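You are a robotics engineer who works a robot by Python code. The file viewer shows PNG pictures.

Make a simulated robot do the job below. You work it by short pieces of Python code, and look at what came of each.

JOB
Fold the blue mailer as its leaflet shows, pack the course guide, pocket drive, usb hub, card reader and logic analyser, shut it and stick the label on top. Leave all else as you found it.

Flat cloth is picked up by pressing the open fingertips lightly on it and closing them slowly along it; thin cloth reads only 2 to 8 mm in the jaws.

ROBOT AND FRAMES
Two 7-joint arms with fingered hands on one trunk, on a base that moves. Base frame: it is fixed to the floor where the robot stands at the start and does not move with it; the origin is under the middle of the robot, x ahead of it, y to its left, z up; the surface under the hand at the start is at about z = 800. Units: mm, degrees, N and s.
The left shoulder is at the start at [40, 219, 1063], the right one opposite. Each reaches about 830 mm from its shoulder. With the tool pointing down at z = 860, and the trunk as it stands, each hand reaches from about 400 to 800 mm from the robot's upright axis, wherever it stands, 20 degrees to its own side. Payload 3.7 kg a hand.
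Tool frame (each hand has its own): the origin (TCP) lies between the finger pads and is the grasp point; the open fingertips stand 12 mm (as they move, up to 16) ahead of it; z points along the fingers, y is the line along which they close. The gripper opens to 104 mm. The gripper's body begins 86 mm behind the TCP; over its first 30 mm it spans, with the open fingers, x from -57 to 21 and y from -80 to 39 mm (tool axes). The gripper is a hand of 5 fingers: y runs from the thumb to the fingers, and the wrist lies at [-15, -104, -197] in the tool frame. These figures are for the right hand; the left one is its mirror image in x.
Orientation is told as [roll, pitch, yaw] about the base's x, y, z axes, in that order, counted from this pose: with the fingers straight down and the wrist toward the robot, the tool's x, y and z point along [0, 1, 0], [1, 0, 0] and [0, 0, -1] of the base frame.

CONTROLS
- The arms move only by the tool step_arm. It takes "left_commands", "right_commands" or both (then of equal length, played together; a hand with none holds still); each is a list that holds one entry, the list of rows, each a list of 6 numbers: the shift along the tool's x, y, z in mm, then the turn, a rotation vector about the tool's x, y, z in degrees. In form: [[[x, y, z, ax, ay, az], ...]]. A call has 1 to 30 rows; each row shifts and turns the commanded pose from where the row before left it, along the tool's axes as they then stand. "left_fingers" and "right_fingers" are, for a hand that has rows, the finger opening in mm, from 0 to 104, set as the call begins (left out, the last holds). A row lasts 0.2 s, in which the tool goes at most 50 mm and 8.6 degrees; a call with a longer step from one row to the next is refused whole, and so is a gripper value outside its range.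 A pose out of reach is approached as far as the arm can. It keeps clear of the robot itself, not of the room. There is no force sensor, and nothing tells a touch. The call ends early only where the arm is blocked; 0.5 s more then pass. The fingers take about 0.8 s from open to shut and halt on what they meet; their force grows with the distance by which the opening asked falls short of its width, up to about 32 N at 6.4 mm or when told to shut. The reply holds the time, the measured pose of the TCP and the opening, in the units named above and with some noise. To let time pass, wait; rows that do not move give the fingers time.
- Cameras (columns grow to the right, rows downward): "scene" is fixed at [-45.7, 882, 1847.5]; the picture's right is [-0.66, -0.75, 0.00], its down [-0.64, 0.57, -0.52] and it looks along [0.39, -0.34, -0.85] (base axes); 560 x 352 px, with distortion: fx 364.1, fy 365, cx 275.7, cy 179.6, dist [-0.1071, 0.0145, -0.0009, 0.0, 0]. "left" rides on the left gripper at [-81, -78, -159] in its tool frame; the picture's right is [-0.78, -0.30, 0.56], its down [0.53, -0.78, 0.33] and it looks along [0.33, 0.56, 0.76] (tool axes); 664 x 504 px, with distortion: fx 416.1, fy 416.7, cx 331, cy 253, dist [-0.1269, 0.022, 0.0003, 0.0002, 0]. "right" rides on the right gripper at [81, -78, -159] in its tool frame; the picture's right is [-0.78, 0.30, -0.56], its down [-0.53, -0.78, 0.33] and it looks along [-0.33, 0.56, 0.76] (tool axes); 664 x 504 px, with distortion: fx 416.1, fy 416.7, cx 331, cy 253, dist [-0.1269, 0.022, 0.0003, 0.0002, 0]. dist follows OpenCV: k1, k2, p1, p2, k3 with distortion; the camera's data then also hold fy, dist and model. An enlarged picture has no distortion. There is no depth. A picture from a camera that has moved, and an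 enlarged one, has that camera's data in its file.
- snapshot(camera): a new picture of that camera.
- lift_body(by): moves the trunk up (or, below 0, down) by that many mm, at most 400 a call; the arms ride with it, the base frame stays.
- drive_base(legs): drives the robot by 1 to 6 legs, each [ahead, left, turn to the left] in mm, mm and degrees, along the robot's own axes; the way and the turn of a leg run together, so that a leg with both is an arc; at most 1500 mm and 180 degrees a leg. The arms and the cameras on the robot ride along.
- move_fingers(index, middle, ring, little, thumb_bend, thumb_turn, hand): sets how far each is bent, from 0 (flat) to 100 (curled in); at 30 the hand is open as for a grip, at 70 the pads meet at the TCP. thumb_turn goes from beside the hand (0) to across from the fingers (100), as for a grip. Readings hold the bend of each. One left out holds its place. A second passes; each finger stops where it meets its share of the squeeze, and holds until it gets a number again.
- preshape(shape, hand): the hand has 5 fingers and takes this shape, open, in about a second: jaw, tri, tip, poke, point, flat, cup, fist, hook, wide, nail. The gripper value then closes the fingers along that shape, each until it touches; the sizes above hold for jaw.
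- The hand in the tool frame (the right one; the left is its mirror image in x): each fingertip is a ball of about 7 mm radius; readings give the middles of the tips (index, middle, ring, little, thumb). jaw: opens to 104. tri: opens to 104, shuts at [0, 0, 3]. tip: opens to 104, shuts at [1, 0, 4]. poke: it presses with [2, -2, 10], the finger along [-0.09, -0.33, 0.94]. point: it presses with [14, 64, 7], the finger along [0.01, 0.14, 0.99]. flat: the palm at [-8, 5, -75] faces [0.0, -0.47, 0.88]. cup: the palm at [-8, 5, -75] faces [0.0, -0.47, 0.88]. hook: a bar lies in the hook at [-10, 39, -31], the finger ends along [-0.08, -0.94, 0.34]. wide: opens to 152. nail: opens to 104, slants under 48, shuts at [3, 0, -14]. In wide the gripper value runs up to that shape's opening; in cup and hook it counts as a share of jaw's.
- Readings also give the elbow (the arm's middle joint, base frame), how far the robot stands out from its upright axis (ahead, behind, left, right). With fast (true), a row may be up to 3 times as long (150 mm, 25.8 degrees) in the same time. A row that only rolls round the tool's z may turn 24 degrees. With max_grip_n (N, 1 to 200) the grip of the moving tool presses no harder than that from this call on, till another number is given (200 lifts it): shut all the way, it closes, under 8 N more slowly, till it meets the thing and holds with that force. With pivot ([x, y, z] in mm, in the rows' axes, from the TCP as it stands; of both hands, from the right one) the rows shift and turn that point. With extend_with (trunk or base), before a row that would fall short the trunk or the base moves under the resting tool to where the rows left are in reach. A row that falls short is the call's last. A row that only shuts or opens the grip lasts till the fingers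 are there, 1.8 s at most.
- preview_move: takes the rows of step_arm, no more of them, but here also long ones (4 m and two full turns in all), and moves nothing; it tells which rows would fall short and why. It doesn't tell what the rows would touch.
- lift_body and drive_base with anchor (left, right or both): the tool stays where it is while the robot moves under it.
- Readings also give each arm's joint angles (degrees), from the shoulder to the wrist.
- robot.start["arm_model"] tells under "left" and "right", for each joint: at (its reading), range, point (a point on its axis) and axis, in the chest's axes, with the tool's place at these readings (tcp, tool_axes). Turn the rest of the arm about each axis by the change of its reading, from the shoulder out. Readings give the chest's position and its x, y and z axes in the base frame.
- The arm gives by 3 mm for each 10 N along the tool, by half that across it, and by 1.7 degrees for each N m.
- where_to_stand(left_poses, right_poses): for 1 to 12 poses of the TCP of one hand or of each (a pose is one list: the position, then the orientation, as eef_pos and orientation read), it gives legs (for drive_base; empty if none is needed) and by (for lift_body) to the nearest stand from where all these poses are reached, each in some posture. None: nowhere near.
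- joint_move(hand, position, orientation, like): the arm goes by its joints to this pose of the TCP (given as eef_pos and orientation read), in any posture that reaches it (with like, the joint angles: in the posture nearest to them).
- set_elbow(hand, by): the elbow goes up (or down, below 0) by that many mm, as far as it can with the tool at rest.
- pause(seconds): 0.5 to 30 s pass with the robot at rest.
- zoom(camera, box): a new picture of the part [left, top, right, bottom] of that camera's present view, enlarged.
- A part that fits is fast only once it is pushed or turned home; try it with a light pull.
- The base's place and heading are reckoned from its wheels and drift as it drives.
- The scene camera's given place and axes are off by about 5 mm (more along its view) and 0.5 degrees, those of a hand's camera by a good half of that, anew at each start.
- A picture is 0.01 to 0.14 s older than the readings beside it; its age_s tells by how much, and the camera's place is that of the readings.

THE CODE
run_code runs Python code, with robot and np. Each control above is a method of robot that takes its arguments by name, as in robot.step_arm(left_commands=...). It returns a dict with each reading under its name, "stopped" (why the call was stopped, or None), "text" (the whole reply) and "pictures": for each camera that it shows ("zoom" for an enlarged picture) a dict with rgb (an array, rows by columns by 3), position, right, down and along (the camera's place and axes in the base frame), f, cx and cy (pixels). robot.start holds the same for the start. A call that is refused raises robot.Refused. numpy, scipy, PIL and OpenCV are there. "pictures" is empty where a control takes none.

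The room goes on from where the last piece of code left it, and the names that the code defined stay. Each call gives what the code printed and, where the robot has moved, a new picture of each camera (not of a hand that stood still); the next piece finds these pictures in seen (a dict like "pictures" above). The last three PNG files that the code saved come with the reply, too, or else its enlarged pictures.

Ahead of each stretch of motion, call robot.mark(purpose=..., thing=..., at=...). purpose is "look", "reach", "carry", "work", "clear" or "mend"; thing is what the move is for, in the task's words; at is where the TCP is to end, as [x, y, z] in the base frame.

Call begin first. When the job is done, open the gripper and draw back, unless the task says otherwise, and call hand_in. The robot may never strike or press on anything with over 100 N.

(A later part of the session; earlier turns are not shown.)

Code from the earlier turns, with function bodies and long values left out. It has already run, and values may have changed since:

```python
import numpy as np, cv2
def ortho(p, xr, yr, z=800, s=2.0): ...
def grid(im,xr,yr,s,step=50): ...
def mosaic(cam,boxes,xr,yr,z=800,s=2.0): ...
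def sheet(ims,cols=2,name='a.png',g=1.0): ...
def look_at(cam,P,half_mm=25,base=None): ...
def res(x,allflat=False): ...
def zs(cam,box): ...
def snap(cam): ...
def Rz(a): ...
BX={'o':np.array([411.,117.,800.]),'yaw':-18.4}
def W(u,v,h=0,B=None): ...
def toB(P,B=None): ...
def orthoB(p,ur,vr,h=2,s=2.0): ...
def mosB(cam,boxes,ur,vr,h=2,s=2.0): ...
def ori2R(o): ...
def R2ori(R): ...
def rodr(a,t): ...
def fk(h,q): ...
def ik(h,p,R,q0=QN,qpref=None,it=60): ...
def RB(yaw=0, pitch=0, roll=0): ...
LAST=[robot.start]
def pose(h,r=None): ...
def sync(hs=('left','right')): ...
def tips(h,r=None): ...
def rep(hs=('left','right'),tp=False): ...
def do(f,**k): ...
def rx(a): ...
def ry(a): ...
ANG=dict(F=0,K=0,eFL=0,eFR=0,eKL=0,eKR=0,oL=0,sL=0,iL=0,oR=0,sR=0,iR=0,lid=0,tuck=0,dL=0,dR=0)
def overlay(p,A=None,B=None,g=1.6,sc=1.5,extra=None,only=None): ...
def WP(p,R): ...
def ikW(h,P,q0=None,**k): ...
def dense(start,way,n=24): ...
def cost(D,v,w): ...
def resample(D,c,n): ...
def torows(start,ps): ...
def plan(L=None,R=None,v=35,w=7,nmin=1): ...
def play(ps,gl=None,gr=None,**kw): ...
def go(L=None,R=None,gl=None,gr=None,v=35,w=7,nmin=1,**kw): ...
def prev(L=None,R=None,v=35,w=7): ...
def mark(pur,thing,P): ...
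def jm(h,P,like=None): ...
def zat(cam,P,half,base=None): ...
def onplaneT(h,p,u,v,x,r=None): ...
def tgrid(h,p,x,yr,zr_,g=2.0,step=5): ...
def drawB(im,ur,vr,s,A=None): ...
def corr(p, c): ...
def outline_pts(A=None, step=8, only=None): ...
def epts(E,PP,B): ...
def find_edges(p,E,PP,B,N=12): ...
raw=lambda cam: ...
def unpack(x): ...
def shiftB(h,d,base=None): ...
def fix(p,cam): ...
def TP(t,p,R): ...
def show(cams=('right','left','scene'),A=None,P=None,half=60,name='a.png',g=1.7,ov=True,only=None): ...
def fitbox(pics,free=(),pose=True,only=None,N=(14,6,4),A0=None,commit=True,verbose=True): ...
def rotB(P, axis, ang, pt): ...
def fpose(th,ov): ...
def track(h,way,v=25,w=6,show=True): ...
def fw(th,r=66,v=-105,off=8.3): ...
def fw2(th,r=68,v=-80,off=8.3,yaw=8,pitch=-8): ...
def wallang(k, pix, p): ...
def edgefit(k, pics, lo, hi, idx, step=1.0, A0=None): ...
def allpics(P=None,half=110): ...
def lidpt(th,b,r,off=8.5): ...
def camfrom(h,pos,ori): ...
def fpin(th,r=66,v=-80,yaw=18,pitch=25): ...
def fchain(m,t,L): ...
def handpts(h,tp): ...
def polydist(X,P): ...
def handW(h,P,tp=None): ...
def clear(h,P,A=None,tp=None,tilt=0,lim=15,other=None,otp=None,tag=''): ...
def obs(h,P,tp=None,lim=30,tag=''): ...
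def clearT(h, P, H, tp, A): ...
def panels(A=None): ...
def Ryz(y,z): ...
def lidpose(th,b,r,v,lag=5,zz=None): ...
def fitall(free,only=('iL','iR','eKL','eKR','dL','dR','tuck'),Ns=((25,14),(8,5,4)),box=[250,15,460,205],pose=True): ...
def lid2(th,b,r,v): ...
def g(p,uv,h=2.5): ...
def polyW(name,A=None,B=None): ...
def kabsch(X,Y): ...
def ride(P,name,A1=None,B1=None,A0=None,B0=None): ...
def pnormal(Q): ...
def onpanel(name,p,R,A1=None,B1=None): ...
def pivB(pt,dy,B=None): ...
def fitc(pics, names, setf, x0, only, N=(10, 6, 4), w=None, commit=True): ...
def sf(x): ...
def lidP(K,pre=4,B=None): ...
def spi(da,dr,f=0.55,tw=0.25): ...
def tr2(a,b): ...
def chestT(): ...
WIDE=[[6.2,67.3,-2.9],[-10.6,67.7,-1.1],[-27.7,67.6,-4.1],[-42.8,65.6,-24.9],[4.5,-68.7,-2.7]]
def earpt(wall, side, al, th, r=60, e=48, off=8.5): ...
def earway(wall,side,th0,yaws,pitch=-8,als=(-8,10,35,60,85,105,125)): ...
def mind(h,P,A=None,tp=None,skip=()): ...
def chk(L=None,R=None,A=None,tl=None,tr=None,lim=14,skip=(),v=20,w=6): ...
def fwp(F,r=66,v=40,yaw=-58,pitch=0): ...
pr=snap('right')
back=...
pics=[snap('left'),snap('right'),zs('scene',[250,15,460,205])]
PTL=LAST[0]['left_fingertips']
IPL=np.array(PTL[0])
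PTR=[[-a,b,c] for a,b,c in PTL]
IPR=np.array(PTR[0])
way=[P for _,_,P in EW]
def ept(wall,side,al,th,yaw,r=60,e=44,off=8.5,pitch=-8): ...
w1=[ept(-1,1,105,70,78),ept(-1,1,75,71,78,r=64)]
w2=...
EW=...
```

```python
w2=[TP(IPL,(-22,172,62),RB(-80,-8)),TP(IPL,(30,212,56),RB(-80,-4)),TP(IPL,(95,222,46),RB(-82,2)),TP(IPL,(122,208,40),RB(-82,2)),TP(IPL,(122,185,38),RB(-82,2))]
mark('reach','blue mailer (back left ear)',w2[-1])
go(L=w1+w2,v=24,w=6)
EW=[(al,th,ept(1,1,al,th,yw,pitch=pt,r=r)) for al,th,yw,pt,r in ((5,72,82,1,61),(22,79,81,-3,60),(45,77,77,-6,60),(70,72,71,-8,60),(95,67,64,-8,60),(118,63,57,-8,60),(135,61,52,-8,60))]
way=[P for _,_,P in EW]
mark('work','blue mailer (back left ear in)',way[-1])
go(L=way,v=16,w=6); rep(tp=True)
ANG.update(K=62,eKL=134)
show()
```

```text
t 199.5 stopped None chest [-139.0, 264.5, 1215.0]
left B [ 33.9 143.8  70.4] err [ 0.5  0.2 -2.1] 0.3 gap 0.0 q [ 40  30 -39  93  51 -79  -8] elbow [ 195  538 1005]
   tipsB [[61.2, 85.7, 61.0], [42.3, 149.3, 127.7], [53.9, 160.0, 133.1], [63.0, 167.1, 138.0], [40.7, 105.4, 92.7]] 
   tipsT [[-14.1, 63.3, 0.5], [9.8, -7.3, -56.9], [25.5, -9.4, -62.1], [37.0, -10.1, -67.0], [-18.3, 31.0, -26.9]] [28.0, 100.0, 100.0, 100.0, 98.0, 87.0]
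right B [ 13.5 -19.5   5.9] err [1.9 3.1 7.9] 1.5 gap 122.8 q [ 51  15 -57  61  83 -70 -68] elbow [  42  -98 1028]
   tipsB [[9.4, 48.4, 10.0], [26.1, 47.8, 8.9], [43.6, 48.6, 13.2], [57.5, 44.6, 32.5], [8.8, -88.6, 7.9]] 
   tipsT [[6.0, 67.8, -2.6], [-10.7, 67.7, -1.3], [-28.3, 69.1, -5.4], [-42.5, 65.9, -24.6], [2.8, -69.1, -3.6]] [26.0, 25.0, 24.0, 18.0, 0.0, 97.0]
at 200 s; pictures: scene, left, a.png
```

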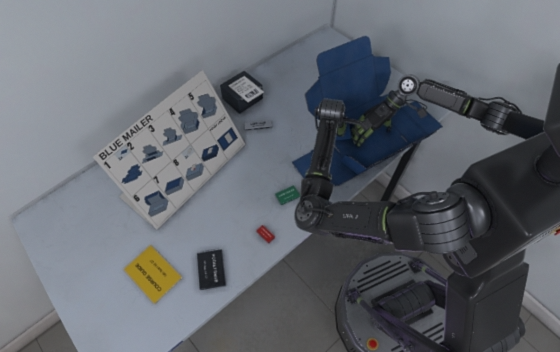

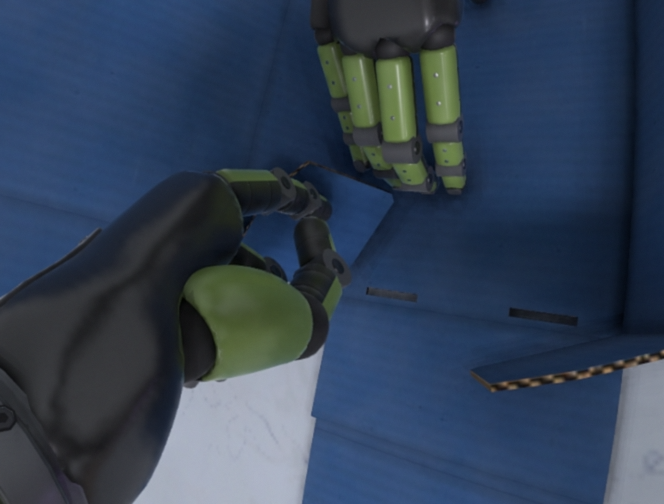

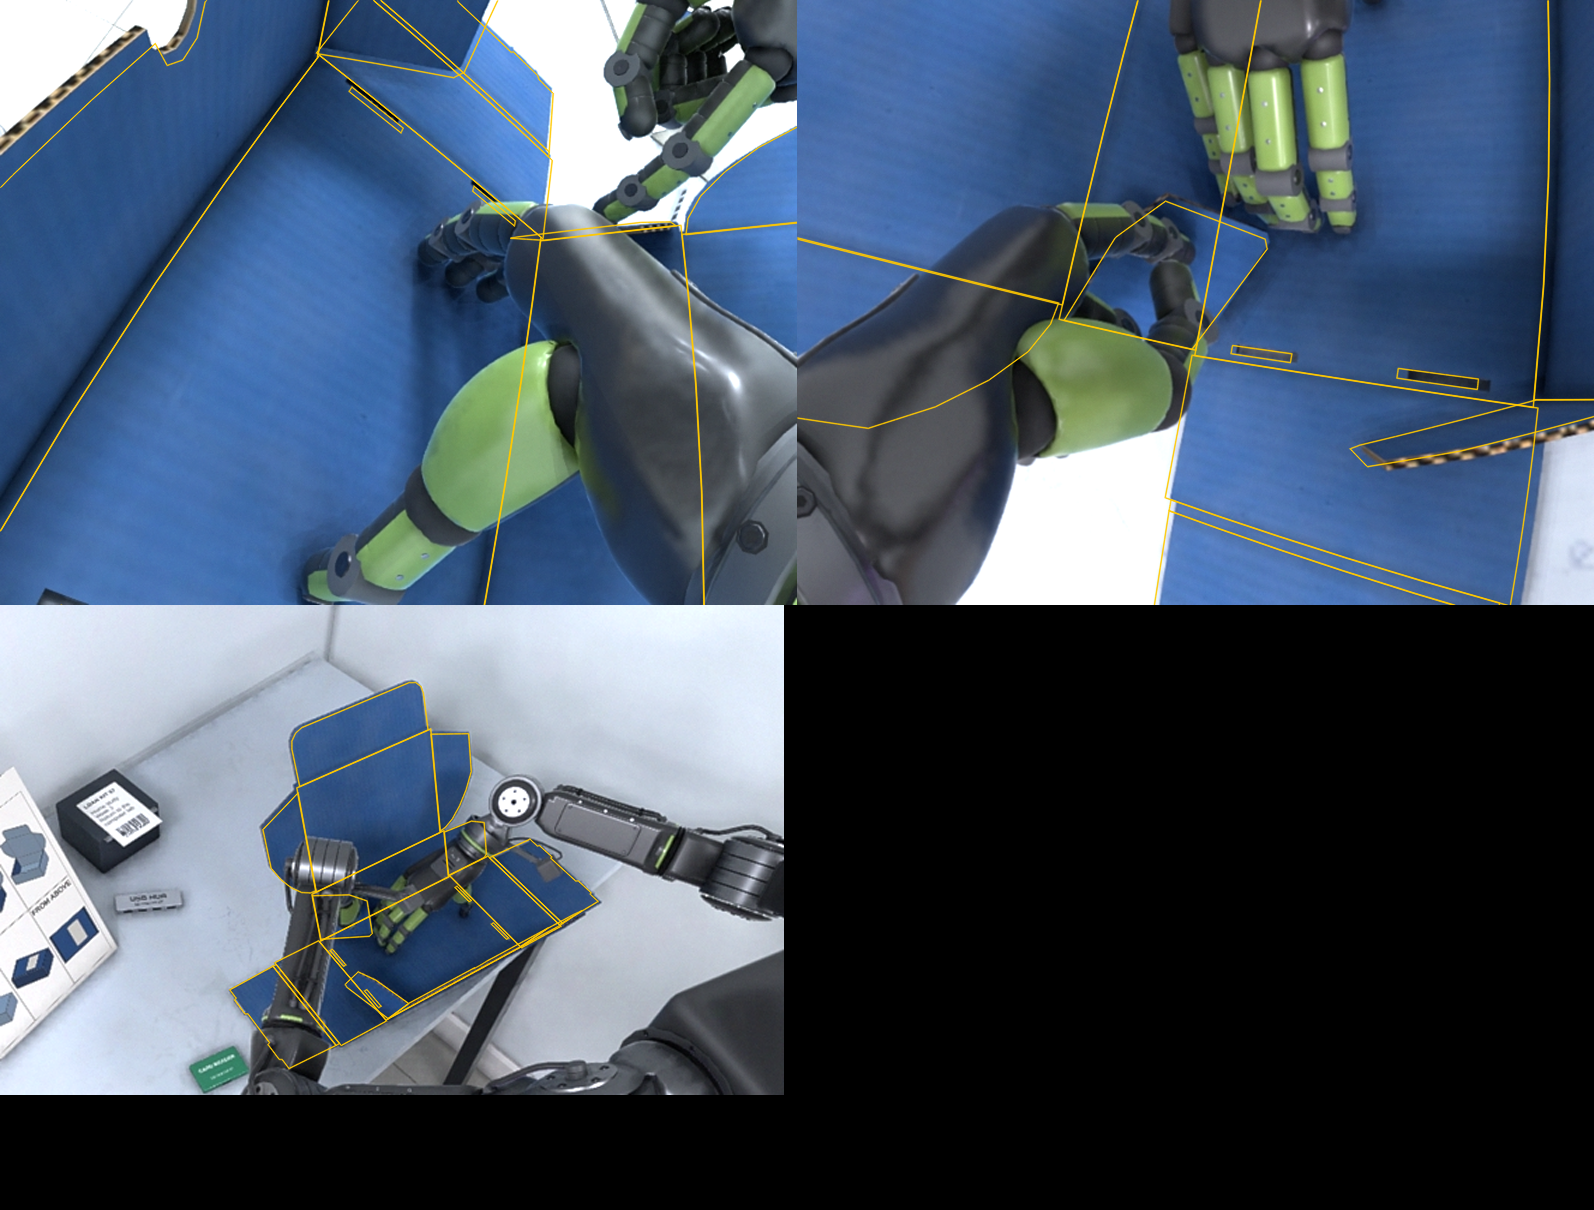

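```python
do(robot.pause,seconds=10)
w1=[ept(1,1,110,65,58),ept(1,1,80,67,66,r=62),TP(IPL,(32,172,68),RB(-72,-8)),TP(IPL,(15,170,112),RB(-78,-6))]
ANG.update(F=68,K=67.5,eKL=70)
chk(w1,skip=('eKL',))
mark('clear','blue mailer (back left ear)',w1[-1])
go(L=w1,v=22,w=6); rep(('left',))
pics=[snap('left'),snap('right'),zs('scene',[250,15,460,205])]
for N in ((14,8),(6,4)):
    fitbox(pics,free=('F','eFL','eKL','K'),only=['iL','iR','eKR','eKL','eFR','eFL','dL','dR','slot','F'],N=N)
print(BX,edgefit('F',pics[:2],55,100,{'F':[1,7]}),edgefit('eFL',pics[:2],45,110,{'eFL':[3,4]}),edgefit('eKL',pics[:2],45,110,{'eKL':[3,4]})); show()
```

```text
rows 7 {}
left max err 0.0 end q [52, 51, -52, 93, 87, -73, -39] elbow [205.0, 629.0, 1097.0] min y elbow/wrist 566 338 min z elbow 1027
    q4 90.0 95.0 q6 -76.0 -71.0
t 211.3 stopped None chest [-139.5, 264.9, 1215.0]
left B [ 16.6 235.  118. ] err [ 0.8  1.2 -0.8] 0.2 gap 96.0 q [ 41  43 -32  94  76 -85 -41] elbow [ 192  602 1051]
fit [43, 27, 88] rms 2.49 shiftB [-2.3 -0.2] dyaw -0.11 {'F': np.float64(71.0), 'eFL': np.float64(66.0), 'eKL': np.float64(68.7), 'K': np.float64(55.2)}
fit [43, 24, 80] rms 1.46 shiftB [-0.3  0.2] dyaw -0.02 {'F': np.float64(71.1), 'eFL': np.float64(66.0), 'eKL': np.float64(81.1), 'K': np.float64(55.1)}
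F per camera [(77.0, 0.0), (71.0, 0.05)]
eFL per camera [(64.0, 0.04), (45.0, 0.0)]
eKL per camera [(45.0, 0.0), (45.0, 0.0)]
{'o': array([326.95580812, 104.96753992, 801.7       ]), 'yaw': np.float64(-11.057999920135453)} 71.0 64.0 45.0
at 211 s; pictures: scene, left, a.png
```

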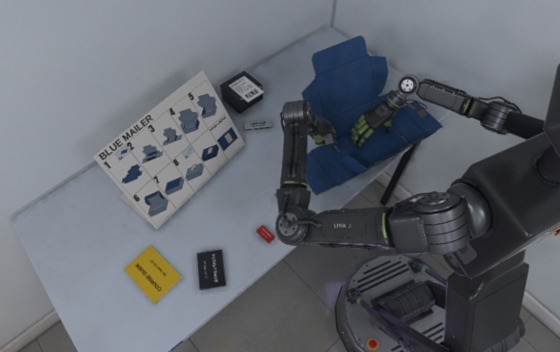

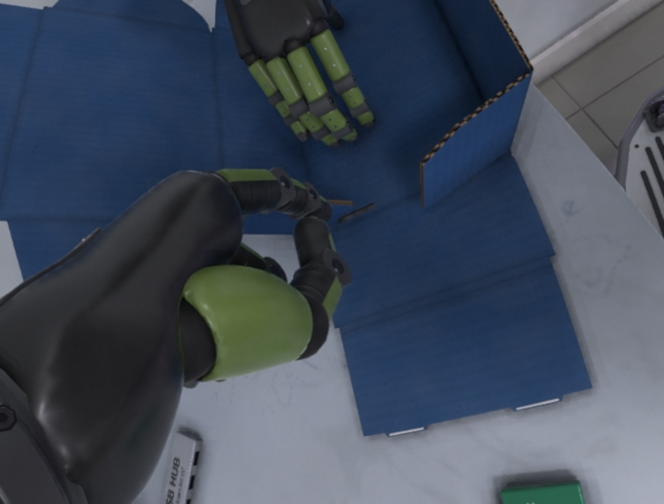

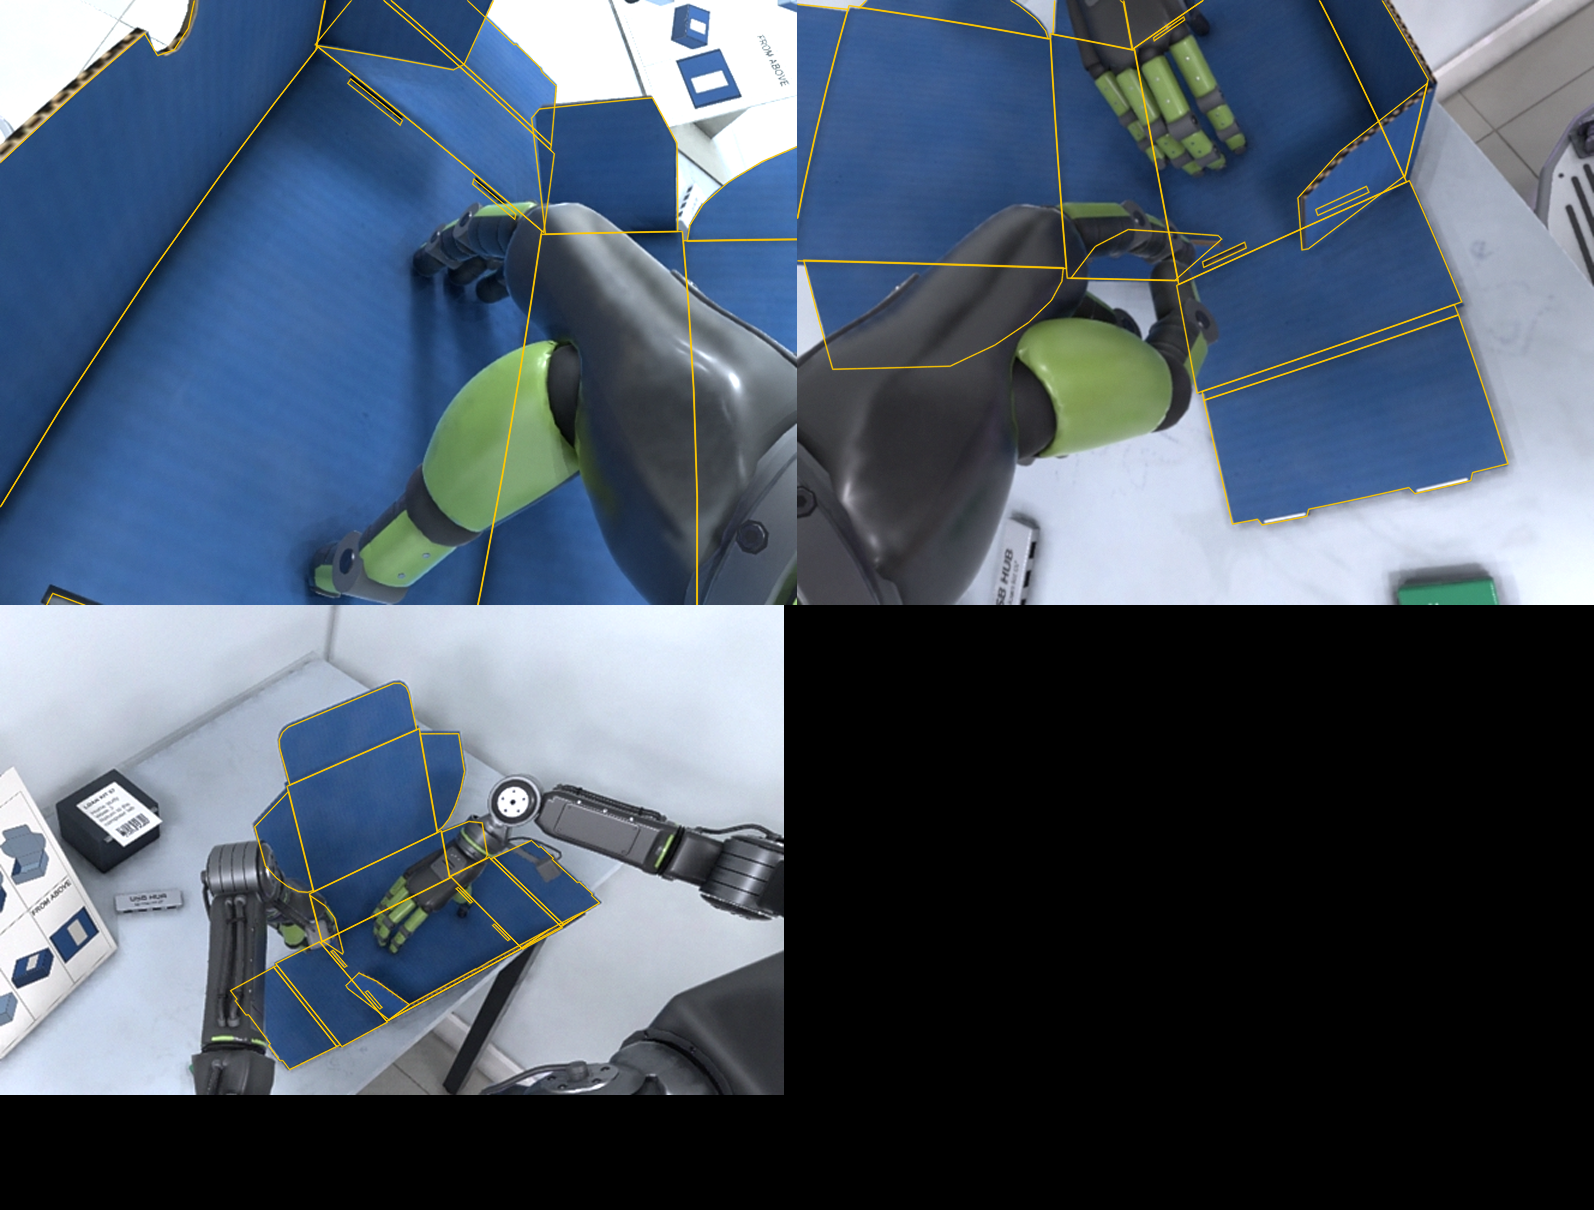

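```python
def meas(free=('F','eFL','eKL','K','lid'),only=('iL','iR','eKR','eKL','eFR','eFL','dL','dR','slot','F','tuck'),commit=True,Ns=((8,5,4),)):
    pics=[snap('left'),snap('right'),zs('scene',[250,15,460,205])]
    for N in Ns: fitbox(pics,free=free,only=list(only),N=N,commit=commit)
    return pics
p1=meas(); do(robot.pause,seconds=12); p2=meas()
sheet([overlay(p1[1],g=1.8,sc=1.2,only=['none']),overlay(p2[1],g=1.8,sc=1.2,only=['none'])],2,'a.png')
d=np.abs(p1[1]['rgb'].astype(int)-p2[1]['rgb'].astype(int)).sum(2); d2=np.abs(p1[2]['rgb'].astype(int)-p2[2]['rgb'].astype(int)).sum(2)
from PIL import Image
Image.fromarray(np.clip(np.hstack([d,np.pad(d2,((0,d.shape[0]-d2.shape[0]),(0,0)))])*3,0,255).astype(np.uint8)).save('b.png')
```

```text
fit [43, 24, 114] rms 1.37 shiftB [ 0.3 -0.2] dyaw 0.02 {'F': np.float64(70.9), 'eFL': np.float64(66.0), 'eKL': np.float64(81.4), 'K': np.float64(56.0), 'lid': np.float64(-1.3)}
fit [43, 24, 111] rms 1.18 shiftB [0.1 0. ] dyaw 0.04 {'F': np.float64(70.9), 'eFL': np.float64(66.0), 'eKL': np.float64(81.3), 'K': np.float64(56.0), 'lid': np.float64(-1.2)}
at 223 s; pictures: scene, a.png, b.png
```

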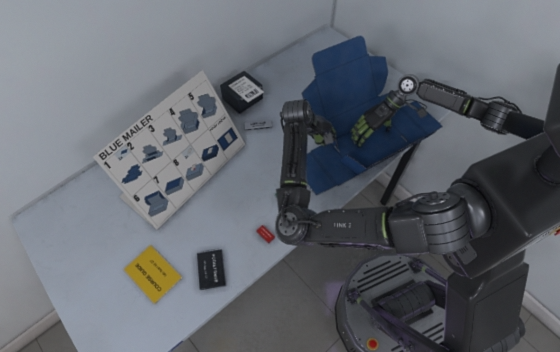

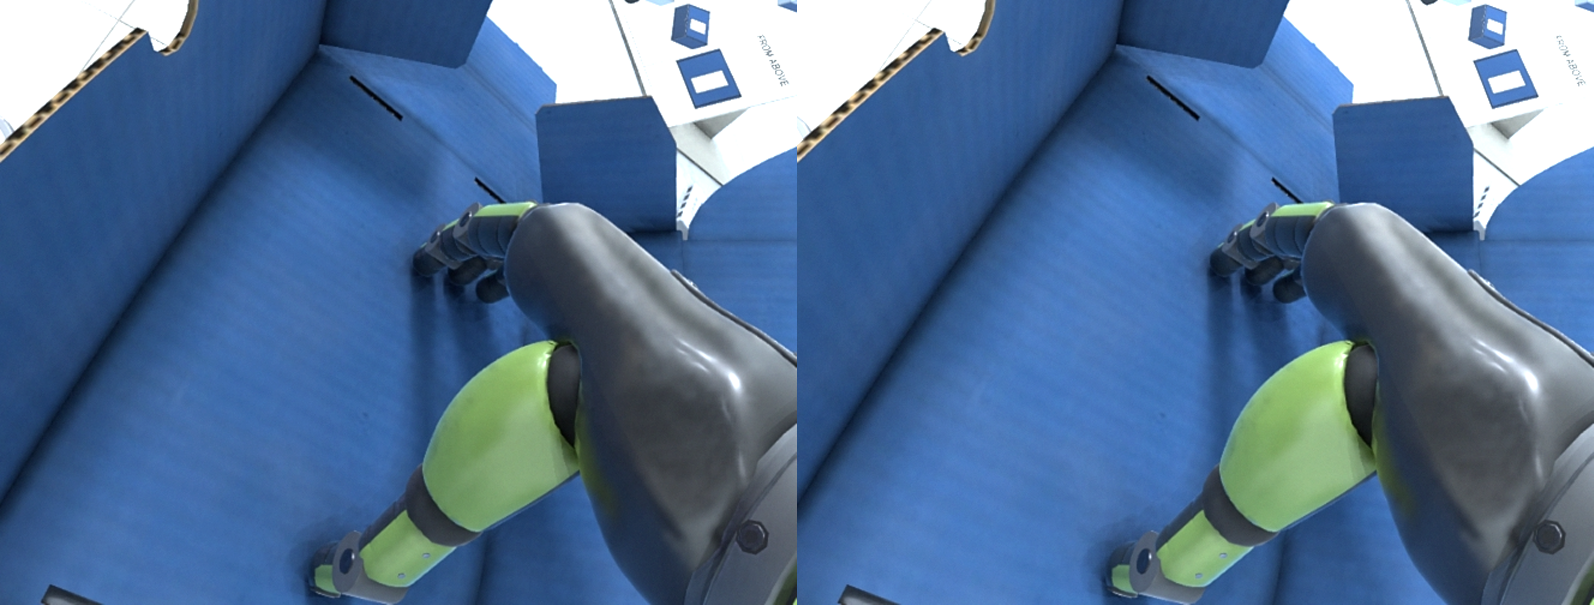

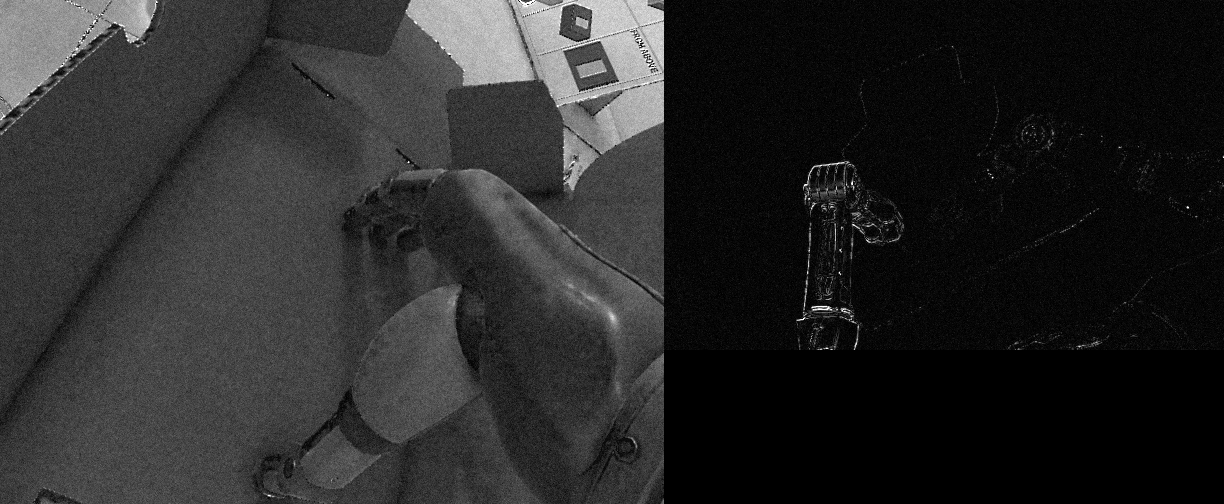

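```python
ANG.update(lid=0,K=55.3,F=71,eFL=66,eKL=81,dL=7.5)
FLAT=dict(F=0,K=0,lid=0,tuck=0,dL=0,dR=0,oR=0,oL=0,bz=0,bp=0,br=0,eFL=0,eFR=0,eKL=0,eKR=0,sL=0,sR=0,iL=0,iR=0)
J90=[[-6,52,3.5],[11,52,4],[28,53,0],[43,51.5,-16],[0,-52.5,3]]; J90R=[[-a,b,c] for a,b,c in J90]
def behind(K,r=104,v=112,off=8.5,gam=18,psi=10,lag=8):
    g,p,l=np.radians([gam,psi,lag])
    R=Ryz((np.sin(l),-np.sin(p),-np.cos(l)),(-np.sin(g),-np.cos(g),np.sin(p)))
    P=TP(J90[0],(81.5+r,v,1.5-off),R); return ride(P,'lid',{'K':K,'lid':0},A0=FLAT)
for kw in (dict(),dict(gam=25,psi=14,lag=12,r=108,v=114)):
  for K in (55,73,91):
    P=behind(K,**kw); clear('left',P,{'K':K},tp=J90,other=pose('right'),tag=K,lim=16); obs('left',P,J90)
  P=behind(55,**{**kw,'v':200,'off':20}); clear('left',P,{'K':55},tp=J90,lim=16); obs('left',P,J90)
clear('right',pose('right'),{'K':91},lim=20)
```

```text
55 left [102, 128, 101] K:middletip 7; eKL:ringtip 8; lid:indextip 0; dL:index -2
    q [35, 22, -15, 58, 91, -68, 27] e 0 elb [178, 509, 985] 
73 left [70, 128, 102] K:middletip 7; eKL:ringtip 8; lid:indextip 0; dL:index -2
    q [23, 21, -8, 72, 91, -62, 14] e 0 elb [130, 524, 952] 
91 left [40, 128, 94] eFL:thumb 12; K:middletip 7; eKL:ringtip 8; lid:indextip 0; dL:index -2
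    q [14, 17, -1, 80, 94, -59, -7] e 0 elb [84, 520, 927] 
 left [111, 216, 94] 
    q [39, 27, -9, 44, 94, -77, 16] e 0 elb [196, 529, 1008] 
55 left [106, 136, 101] K:middletip 11; eKL:ringtip 13; lid:indextip 0; dL:index -0
    q [43, 21, -17, 46, 94, -75, 15] e 0 elb [205, 495, 1010] 
73 left [74, 136, 104] K:middletip 11; eKL:ringtip 13; lid:indextip 0; dL:index -0
    q [29, 23, -11, 66, 93, -67, 6] e 0 elb [156, 524, 970] 
91 left [42, 136, 96] K:middletip 11; eKL:ringtip 13; lid:indextip 0; dL:index -0
    q [18, 21, -4, 78, 94, -63, -11] e 0 elb [107, 530, 940] 
 left [115, 222, 95] 
    q [52, 24, -11, 24, 91, -85, 0] e 0 elb [234, 503, 1050] 
 right [14, -21, 6] base:indextip -3; K:little 12; lid:wrist 2; tuck:wrist 13; dR:wrist 1; table:indextip -0
at 223 s; pictures: none, as the robot has not moved
```

```python
kw=dict(psi=12)
app=[WP((55,245,118),RB(-70,25,0)),behind(55,v=208,off=24,**kw),behind(55,v=160,off=16,**kw),behind(55,v=114,off=13,**kw)]
mid=plan(L=[app[1]],v=1000,w=1000,nmin=2)['left'][0]; app[0]=(mid[0]+Rz(BX['yaw'])@np.array([0,18,6]),mid[1])
chk(app,tl=J90,lim=12)
sw=[behind(K,**kw) for K in (62,75,89)]
prev(L=app+sw)
```

```text
rows 24 {('left', 'dL'): (4, 'index', 23), ('left', 'K'): (11, 'middletip', 23), ('left', 'lid'): (5, 'indextip', 23)}
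left max err 0.0 end q [37, 21, -14, 52, 93, -70, 23] elbow [187.0, 500.0, 991.0] min y elbow/wrist 500 422 min z elbow 991
    q4 33.0 89.0 q6 -83.0 -70.0
PREVIEW 24 every row is in reach
left fingertips at the last pose, as now bent (base frame): [[449.0, 195.0, 915.0], [414.0, 280.0, 902.0], [417.0, 290.0, 889.0], [421.0, 296.0, 879.0], [430.0, 231.0, 923.0]]
at 223 s; pictures: scene
```

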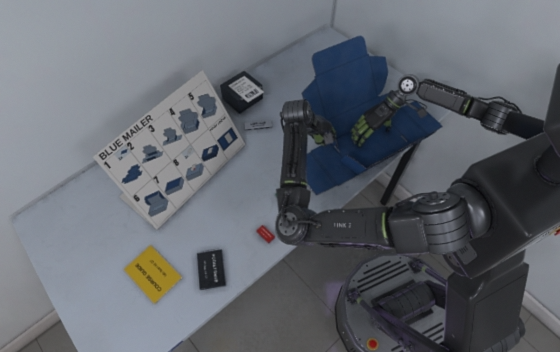

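```python
mark('reach','blue mailer (back wall)',app[-1])
do(robot.preshape,shape='jaw',hand='left')
go(L=app,gl=90,v=26,w=7)
mark('work','blue mailer (hold the back wall upright)',sw[-1])
go(L=sw,v=16,w=6); rep(tp=True)
ANG.update(K=87)
p1=meas(free=('F','eFL','eKL','K','lid','dL'),Ns=((14,8),(6,4))); show()
```

```text
t 230.8 stopped None chest [-139.8, 265.2, 1212.5]
left B [ 44.7 132.2  94.2] err [ 1.1  2.4 -1. ] 0.2 gap 89.1 q [ 17  23  -8  77 101 -56  -6] elbow [105 542 940]
   tipsB [[93.6, 114.1, 103.2], [95.8, 118.8, 88.5], [98.9, 126.0, 73.8], [104.3, 145.9, 64.5], [-6.9, 142.9, 87.9]] 
   tipsT [[-5.0, 52.6, 4.0], [10.6, 52.0, 3.6], [27.0, 51.6, 0.7], [42.1, 50.9, -16.1], [-0.1, -53.0, 2.7]] [35.0, 35.0, 35.0, 36.0, 36.0, 98.0]
right B [ 13.8 -20.6   6.3] err [0.  1.9 8.3] 0.8 gap 123.1 q [ 52  15 -58  62  82 -70 -67] elbow [  43 -100 1026]
   tipsB [[9.6, 44.8, 8.6], [27.2, 48.2, 8.8], [43.7, 47.8, 12.5], [57.6, 44.1, 31.8], [10.5, -86.3, 9.0]] 
   tipsT [[5.7, 65.3, -1.8], [-11.8, 69.1, -1.8], [-28.3, 69.1, -5.4], [-42.5, 65.9, -24.6], [1.6, -65.8, -3.3]] [27.0, 25.0, 24.0, 18.0, 5.0, 98.0]
fit [79, 17, 110] rms 1.96 shiftB [2.3 2.4] dyaw -0.43 {'F': np.float64(69.4), 'eFL': np.float64(66.0), 'eKL': np.float64(77.2), 'K': np.float64(90.1), 'lid': np.float64(-1.6), 'dL': np.float64(11.6)}
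fit [92, 16, 100] rms 1.75 shiftB [-0.3 -1.6] dyaw 0.16 {'F': np.float64(69.6), 'eFL': np.float64(66.0), 'eKL': np.float64(75.1), 'K': np.float64(90.3), 'lid': np.float64(-2.0), 'dL': np.float64(10.0)}
at 231 s; pictures: scene, left, a.png
```

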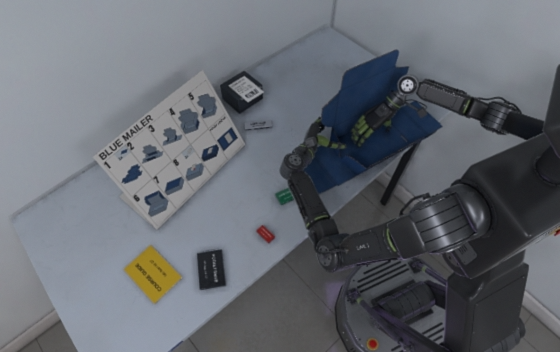

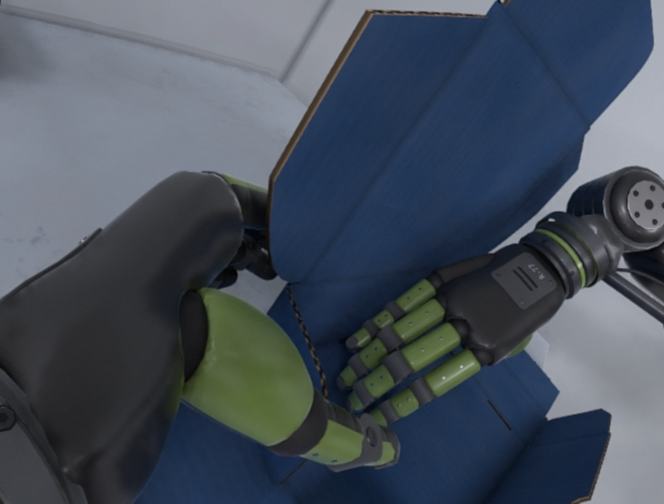

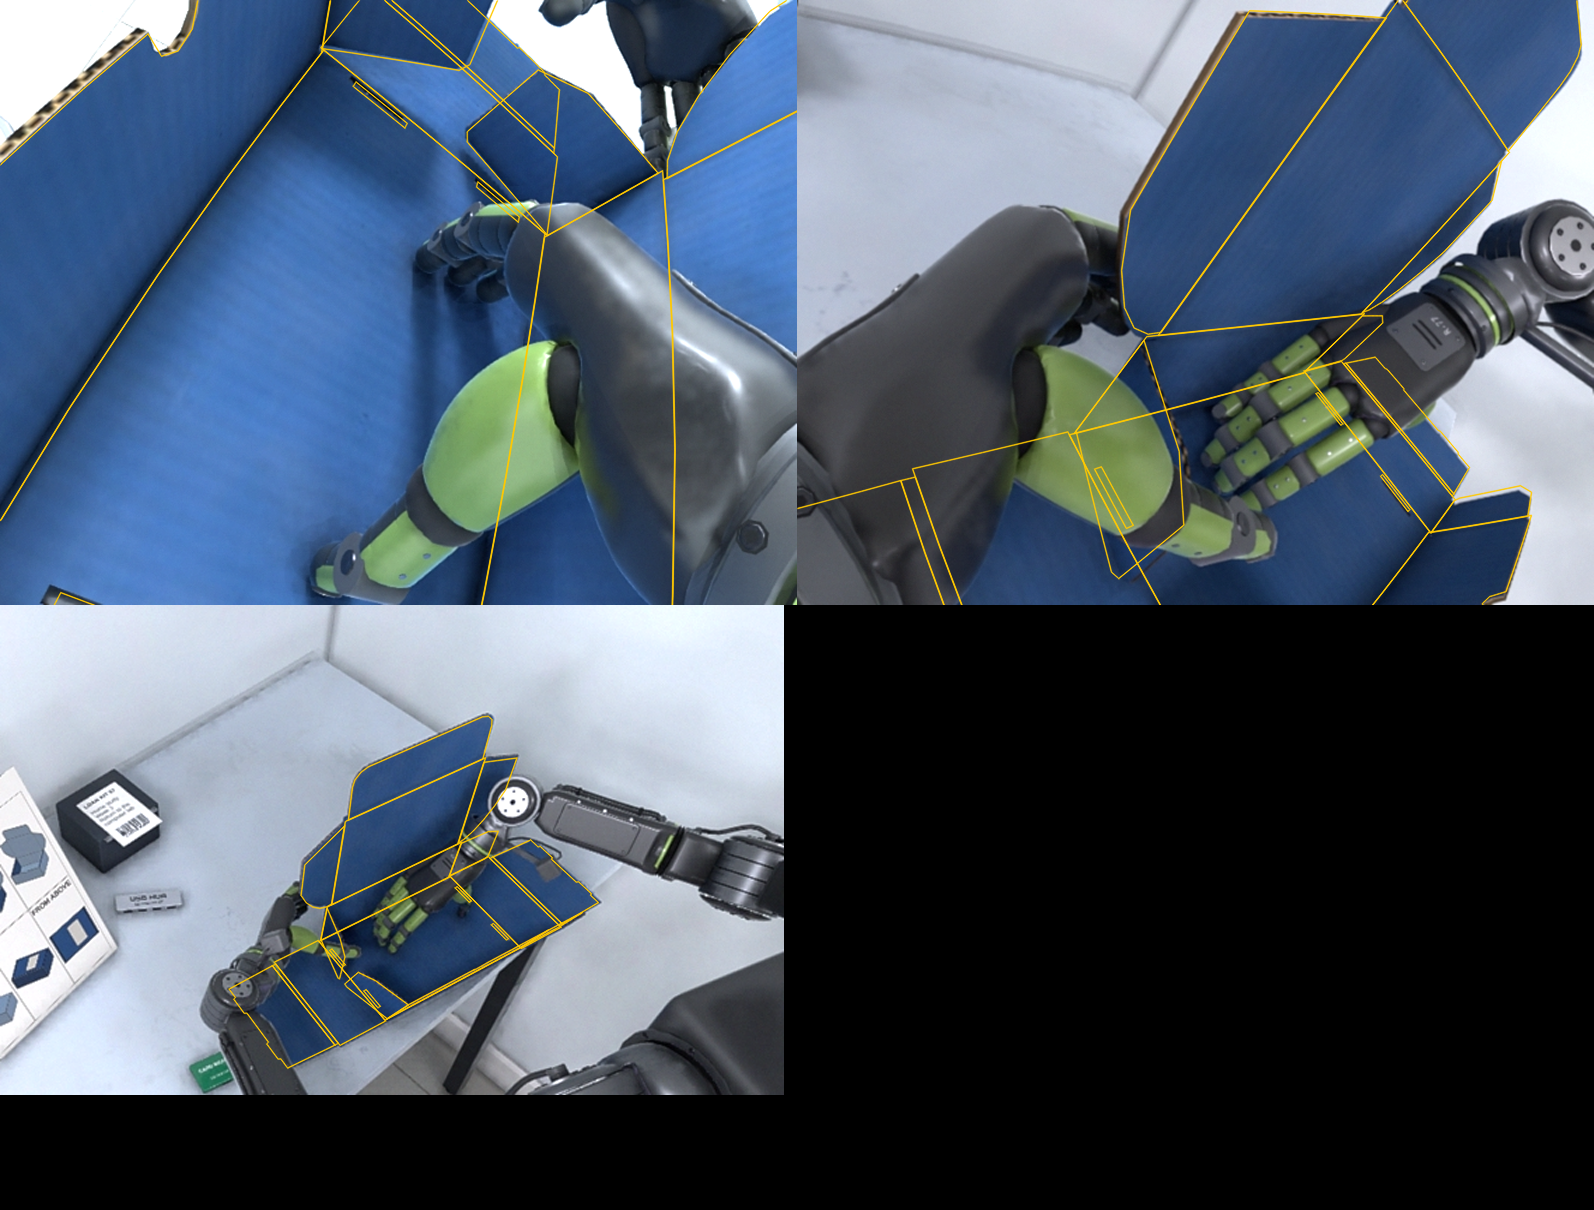

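```python
do(robot.pause,seconds=30); do(robot.pause,seconds=30)
p1=meas(free=('F','eFL','eKL','K','lid','dL'))
rel=[behind(80,off=10,v=114,**kw),behind(70,off=14,v=122,**kw)]
mark('clear','blue mailer (back wall)',rel[-1])
go(L=rel,v=9,w=4); rep(('left',))
ANG.update(K=76)
p1=meas(free=('F','eFL','eKL','K','lid','dL'),Ns=((25,14,8),(6,4))); clear('left',pose('left'),lim=20); show()
```

```text
fit [93, 13, 103] rms 1.65 shiftB [-0.4 -0.9] dyaw 0.12 {'F': np.float64(70.3), 'eFL': np.float64(66.0), 'eKL': np.float64(77.1), 'K': np.float64(89.5), 'lid': np.float64(-1.1), 'dL': np.float64(9.6)}
t 292.2 stopped None chest [-139.3, 265.2, 1212.5]
left B [ 82.3 141.2  98.7] err [ 1.   1.4 -1.9] 0.2 gap 88.6 q [ 29  25 -14  65  98 -63  12] elbow [156 536 967]
fit [96, 20, 121] rms 1.6 shiftB [-0.3 -0.1] dyaw 0.06 {'F': np.float64(70.4), 'eFL': np.float64(66.0), 'eKL': np.float64(76.1), 'K': np.float64(69.1), 'lid': np.float64(0.0), 'dL': np.float64(8.9)}
fit [90, 18, 115] rms 1.28 shiftB [-0.2 -0.3] dyaw 0.1 {'F': np.float64(70.6), 'eFL': np.float64(66.0), 'eKL': np.float64(80.0), 'K': np.float64(69.7), 'lid': np.float64(-1.0), 'dL': np.float64(8.4)}
 left [83, 141, 99] K:middletip 13; eKL:middletip 14; lid:indextip 9; dL:index 7
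at 292 s; pictures: scene, left, a.png
```

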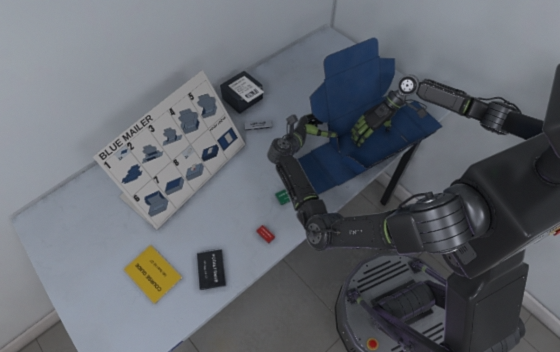

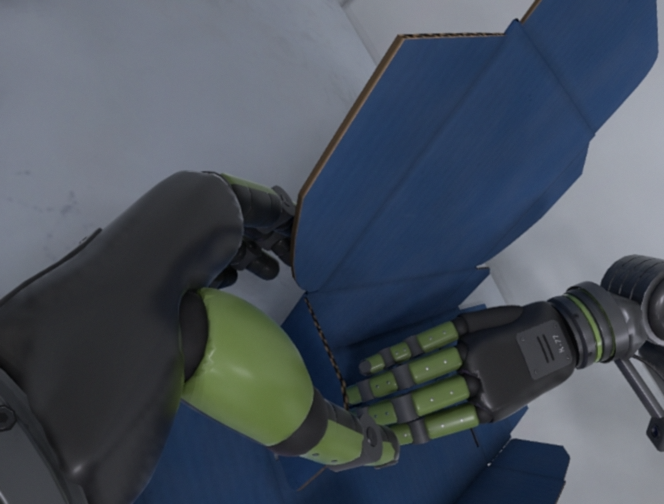

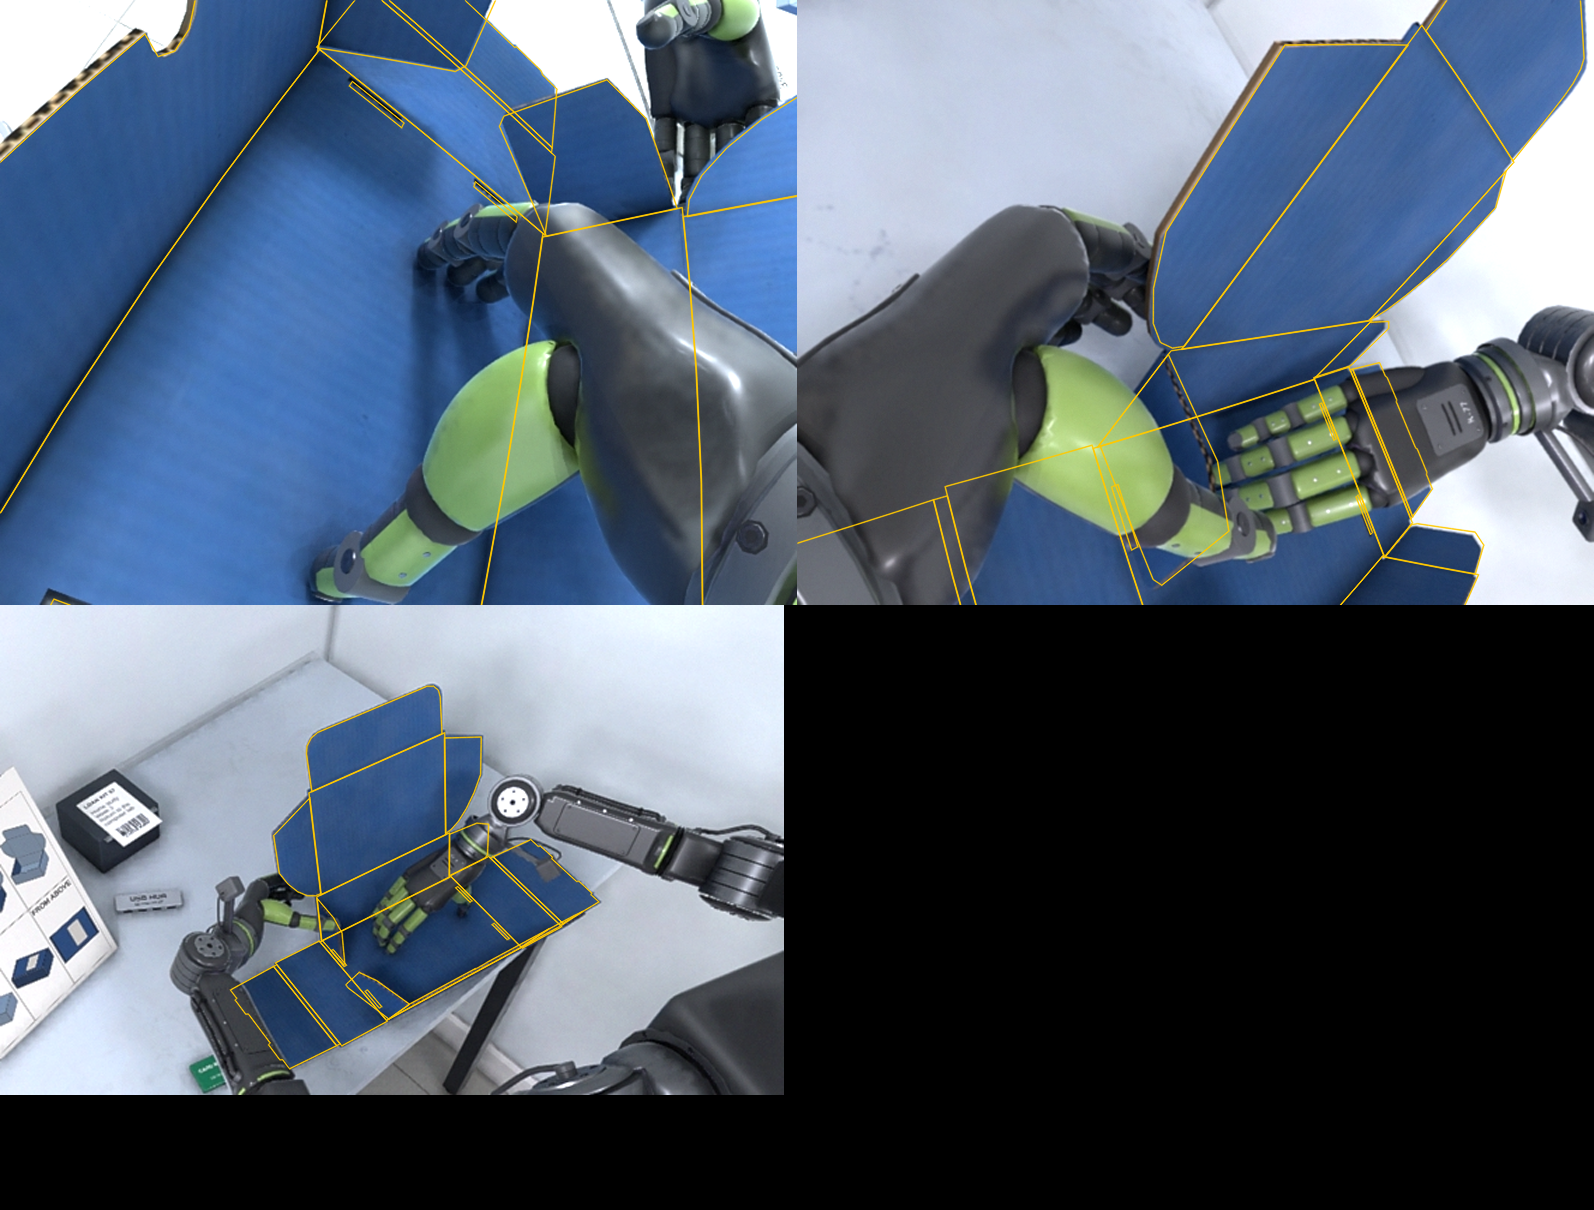

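```python
ANG.update(K=69.3,lid=0,eKL=80,F=70.7)
J80=[[-6,47,3.7],[11,47,4],[28,48,0],[43,48,-14],[0,-47.5,3.3]]; J80R=[[-a,b,c] for a,b,c in J80]
Lo=[behind(70,off=16,v=200,**kw)]
Lo+=[WP((35,225,125),RB(-72,28,0)),WP((0,150,140),RB(-86,2)),WP((-5,60,110),RB(-88)),WP((-5,42,30),RB(-88))]
Ro=[WP((12,-28,60),RB(86)),WP((5,-90,112),RB(76)),WP((10,-215,118),RB(58)),WP((40,-268,100),RB(48,-6))]
chk(Lo,Ro,tl=J90,tr=WIDE,lim=12); prev(Lo,Ro)
Ra=[TP(IPR,(100,-226,62),RB(46,-12)),TP(IPR,(126,-212,52),RB(46,-12)),TP(IPR,(126,-188,50),RB(46,-12))]
for P in Ra: clear('right',P,tp=PTR,lim=20); obs('right',P,PTR)
for al,th,yw,pt,r,e in ((5,72,46,-12,63,52),(22,79,48,-12,62,48),(45,77,50,-10,61,40),(70,72,50,-8,61,30),(95,68,48,-6,61,24),(118,66,45,-6,61,22),(135,65,42,-6,61,22)):
    P=ept(1,-1,al,th,yw,pitch=pt,r=r,e=e); clear('right',P,{'K':th,'eKR':al},tp=PTR,other=WP((-5,42,12),RB(-88)),otp=J80,tag=al,lim=14); obs('right',P,PTR)
```

```text
rows 34 {('left', 'dL'): (9, 'index', 0), ('right', 'base'): (-1, 'middletip', 0), ('right', 'table'): (2, 'middletip', 0)}
left max err 0.0 end q [51, 27, -64, 82, 78, -60, -39] elbow [227.0, 507.0, 1039.0] min y elbow/wrist 507 247 min z elbow 971
    q4 58.0 96.0 q6 -76.0 -60.0
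right max err 0.0 end q [60, 44, -58, 71, 85, -67, -38] elbow [-34.0, -222.0, 1103.0] min y elbow/wrist -227 -229 min z elbow 1037
    q4 64.0 84.0 q6 -71.0 -66.0
PREVIEW 25 every row is in reach
left fingertips at the last pose, as now bent (base frame): [[319.0, 97.0, 826.0], [336.0, 94.0, 826.0], [351.0, 92.0, 829.0], [366.0, 90.0, 846.0], [341.0, 200.0, 827.0]]
right fingertips at the last pose, as now bent (base frame): [[364.0, -121.0, 897.0], [376.0, -133.0, 897.0], [386.0, -147.0, 900.0], [395.0, -159.0, 920.0], [261.0, -205.0, 912.0]]
 right [68, -280, 75] eKR:indextip 18
    q [64, 35, -60, 55, 81, -70, -42] e 0 elb [9, -195, 1104] 
 right [94, -266, 65] eKR:indextip 17
    q [66, 27, -58, 44, 78, -70, -46] e 0 elb [41, -166, 1103] 
 right [94, -242, 63] eKR:indextip 11; dR:palm 17
    q [65, 27, -59, 47, 78, -69, -42] e 0 elb [42, -163, 1099] 
5 right [68, -240, 63] eKR:indextip -6
    q [63, 33, -62, 59, 78, -68, -36] e 0 elb [15, -185, 1095] 
22 right [45, -238, 65] eKR:indextip -4
    q [61, 37, -63, 67, 80, -68, -34] e 0 elb [-5, -201, 1095] 
45 right [26, -228, 60] eKR:index -3
    q [58, 41, -62, 74, 80, -66, -33] e 0 elb [-25, -209, 1087] 
70 right [10, -208, 56] eKR:indextip 0
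    q [55, 42, -61, 81, 78, -64, -29] e 0 elb [-40, -213, 1078] 
95 right [2, -181, 54] eKR:indextip 0
    q [52, 42, -60, 86, 74, -61, -22] e 0 elb [-45, -211, 1070] 
118 right [4, -155, 52] eKR:indextip 0
    q [53, 40, -62, 88, 69, -60, -13] e 0 elb [-36, -204, 1066] 
135 right [9, -137, 49] eKR:indextip 0
    q [53, 38, -63, 88, 65, -60, -7] e 0 elb [-25, -196, 1062]
at 292 s; pictures: scene
```

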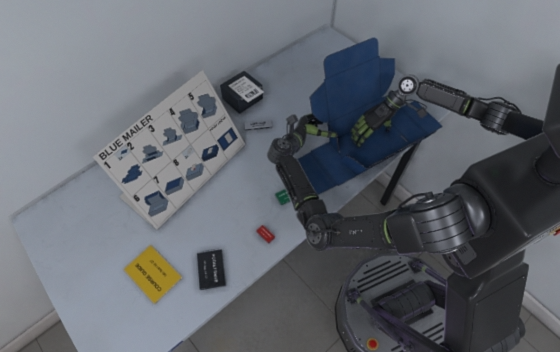

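```python
mark('reach','blue mailer (hold the base; back right ear)',Lo[-1])
go(L=Lo,R=Ro,gl=80,v=32,w=8)
do(robot.preshape,shape='point',hand='right')
mark('reach','blue mailer (back right ear)',Ra[-1])
go(R=Ra,v=22); rep(tp=True)
p1=meas(free=('F','eFL','eKL','K','lid','dL'),Ns=((14,8),(6,4))); print(BX); show()
```

```text
t 301.4 stopped None chest [-138.4, 262.7, 1214.4]
left B [-3.3 43.1 27.9] err [ 1.7  1.1 -2.1] 0.3 gap 77.3 q [ 39  19 -42  82  64 -74 -45] elbow [186 480 989]
   tipsB [[-7.3, -3.8, 23.8], [9.9, -3.7, 24.3], [25.7, -3.2, 26.6], [41.5, -3.5, 42.5], [-4.6, 91.1, 25.1]] 
   tipsT [[-5.9, 46.7, 4.1], [11.3, 47.3, 3.6], [27.1, 47.4, 1.2], [42.8, 48.3, -14.7], [0.6, -48.0, 2.8]] [40.0, 39.0, 39.0, 39.0, 40.0, 99.0]
right B [  91.5 -239.8   62.8] err [-2.2  2.  -0.5] 0.3 gap 96.2 q [ 62  27 -53  50  72 -71 -41] elbow [  34 -161 1090]
   tipsB [[123.9, -187.4, 50.2], [102.1, -243.0, 120.8], [111.3, -254.4, 125.1], [120.2, -262.4, 131.1], [102.7, -201.8, 82.8]] 
   tipsT [[13.3, 61.5, -0.2], [-10.0, -7.0, -57.8], [-24.6, -9.6, -61.6], [-36.6, -10.4, -67.5], [18.4, 30.2, -26.9]] [29.0, 100.0, 100.0, 100.0, 98.0, 87.0]
fit [50, 45, 142] rms 1.38 shiftB [-1.3  3.7] dyaw -0.2 {'F': np.float64(69.9), 'eFL': np.float64(66.0), 'eKL': np.float64(80.0), 'K': np.float64(70.0), 'lid': np.float64(-0.9), 'dL': np.float64(11.1)}
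fit [50, 48, 137] rms 1.42 shiftB [ 0.2 -0. ] dyaw -0.02 {'F': np.float64(69.7), 'eFL': np.float64(66.0), 'eKL': np.float64(80.0), 'K': np.float64(70.1), 'lid': np.float64(-0.9), 'dL': np.float64(11.0)}
{'o': array([327.96784387, 107.92925896, 801.7       ]), 'yaw': np.float64(-11.205534486293468)}
at 301 s; pictures: scene, right, left, a.png
```

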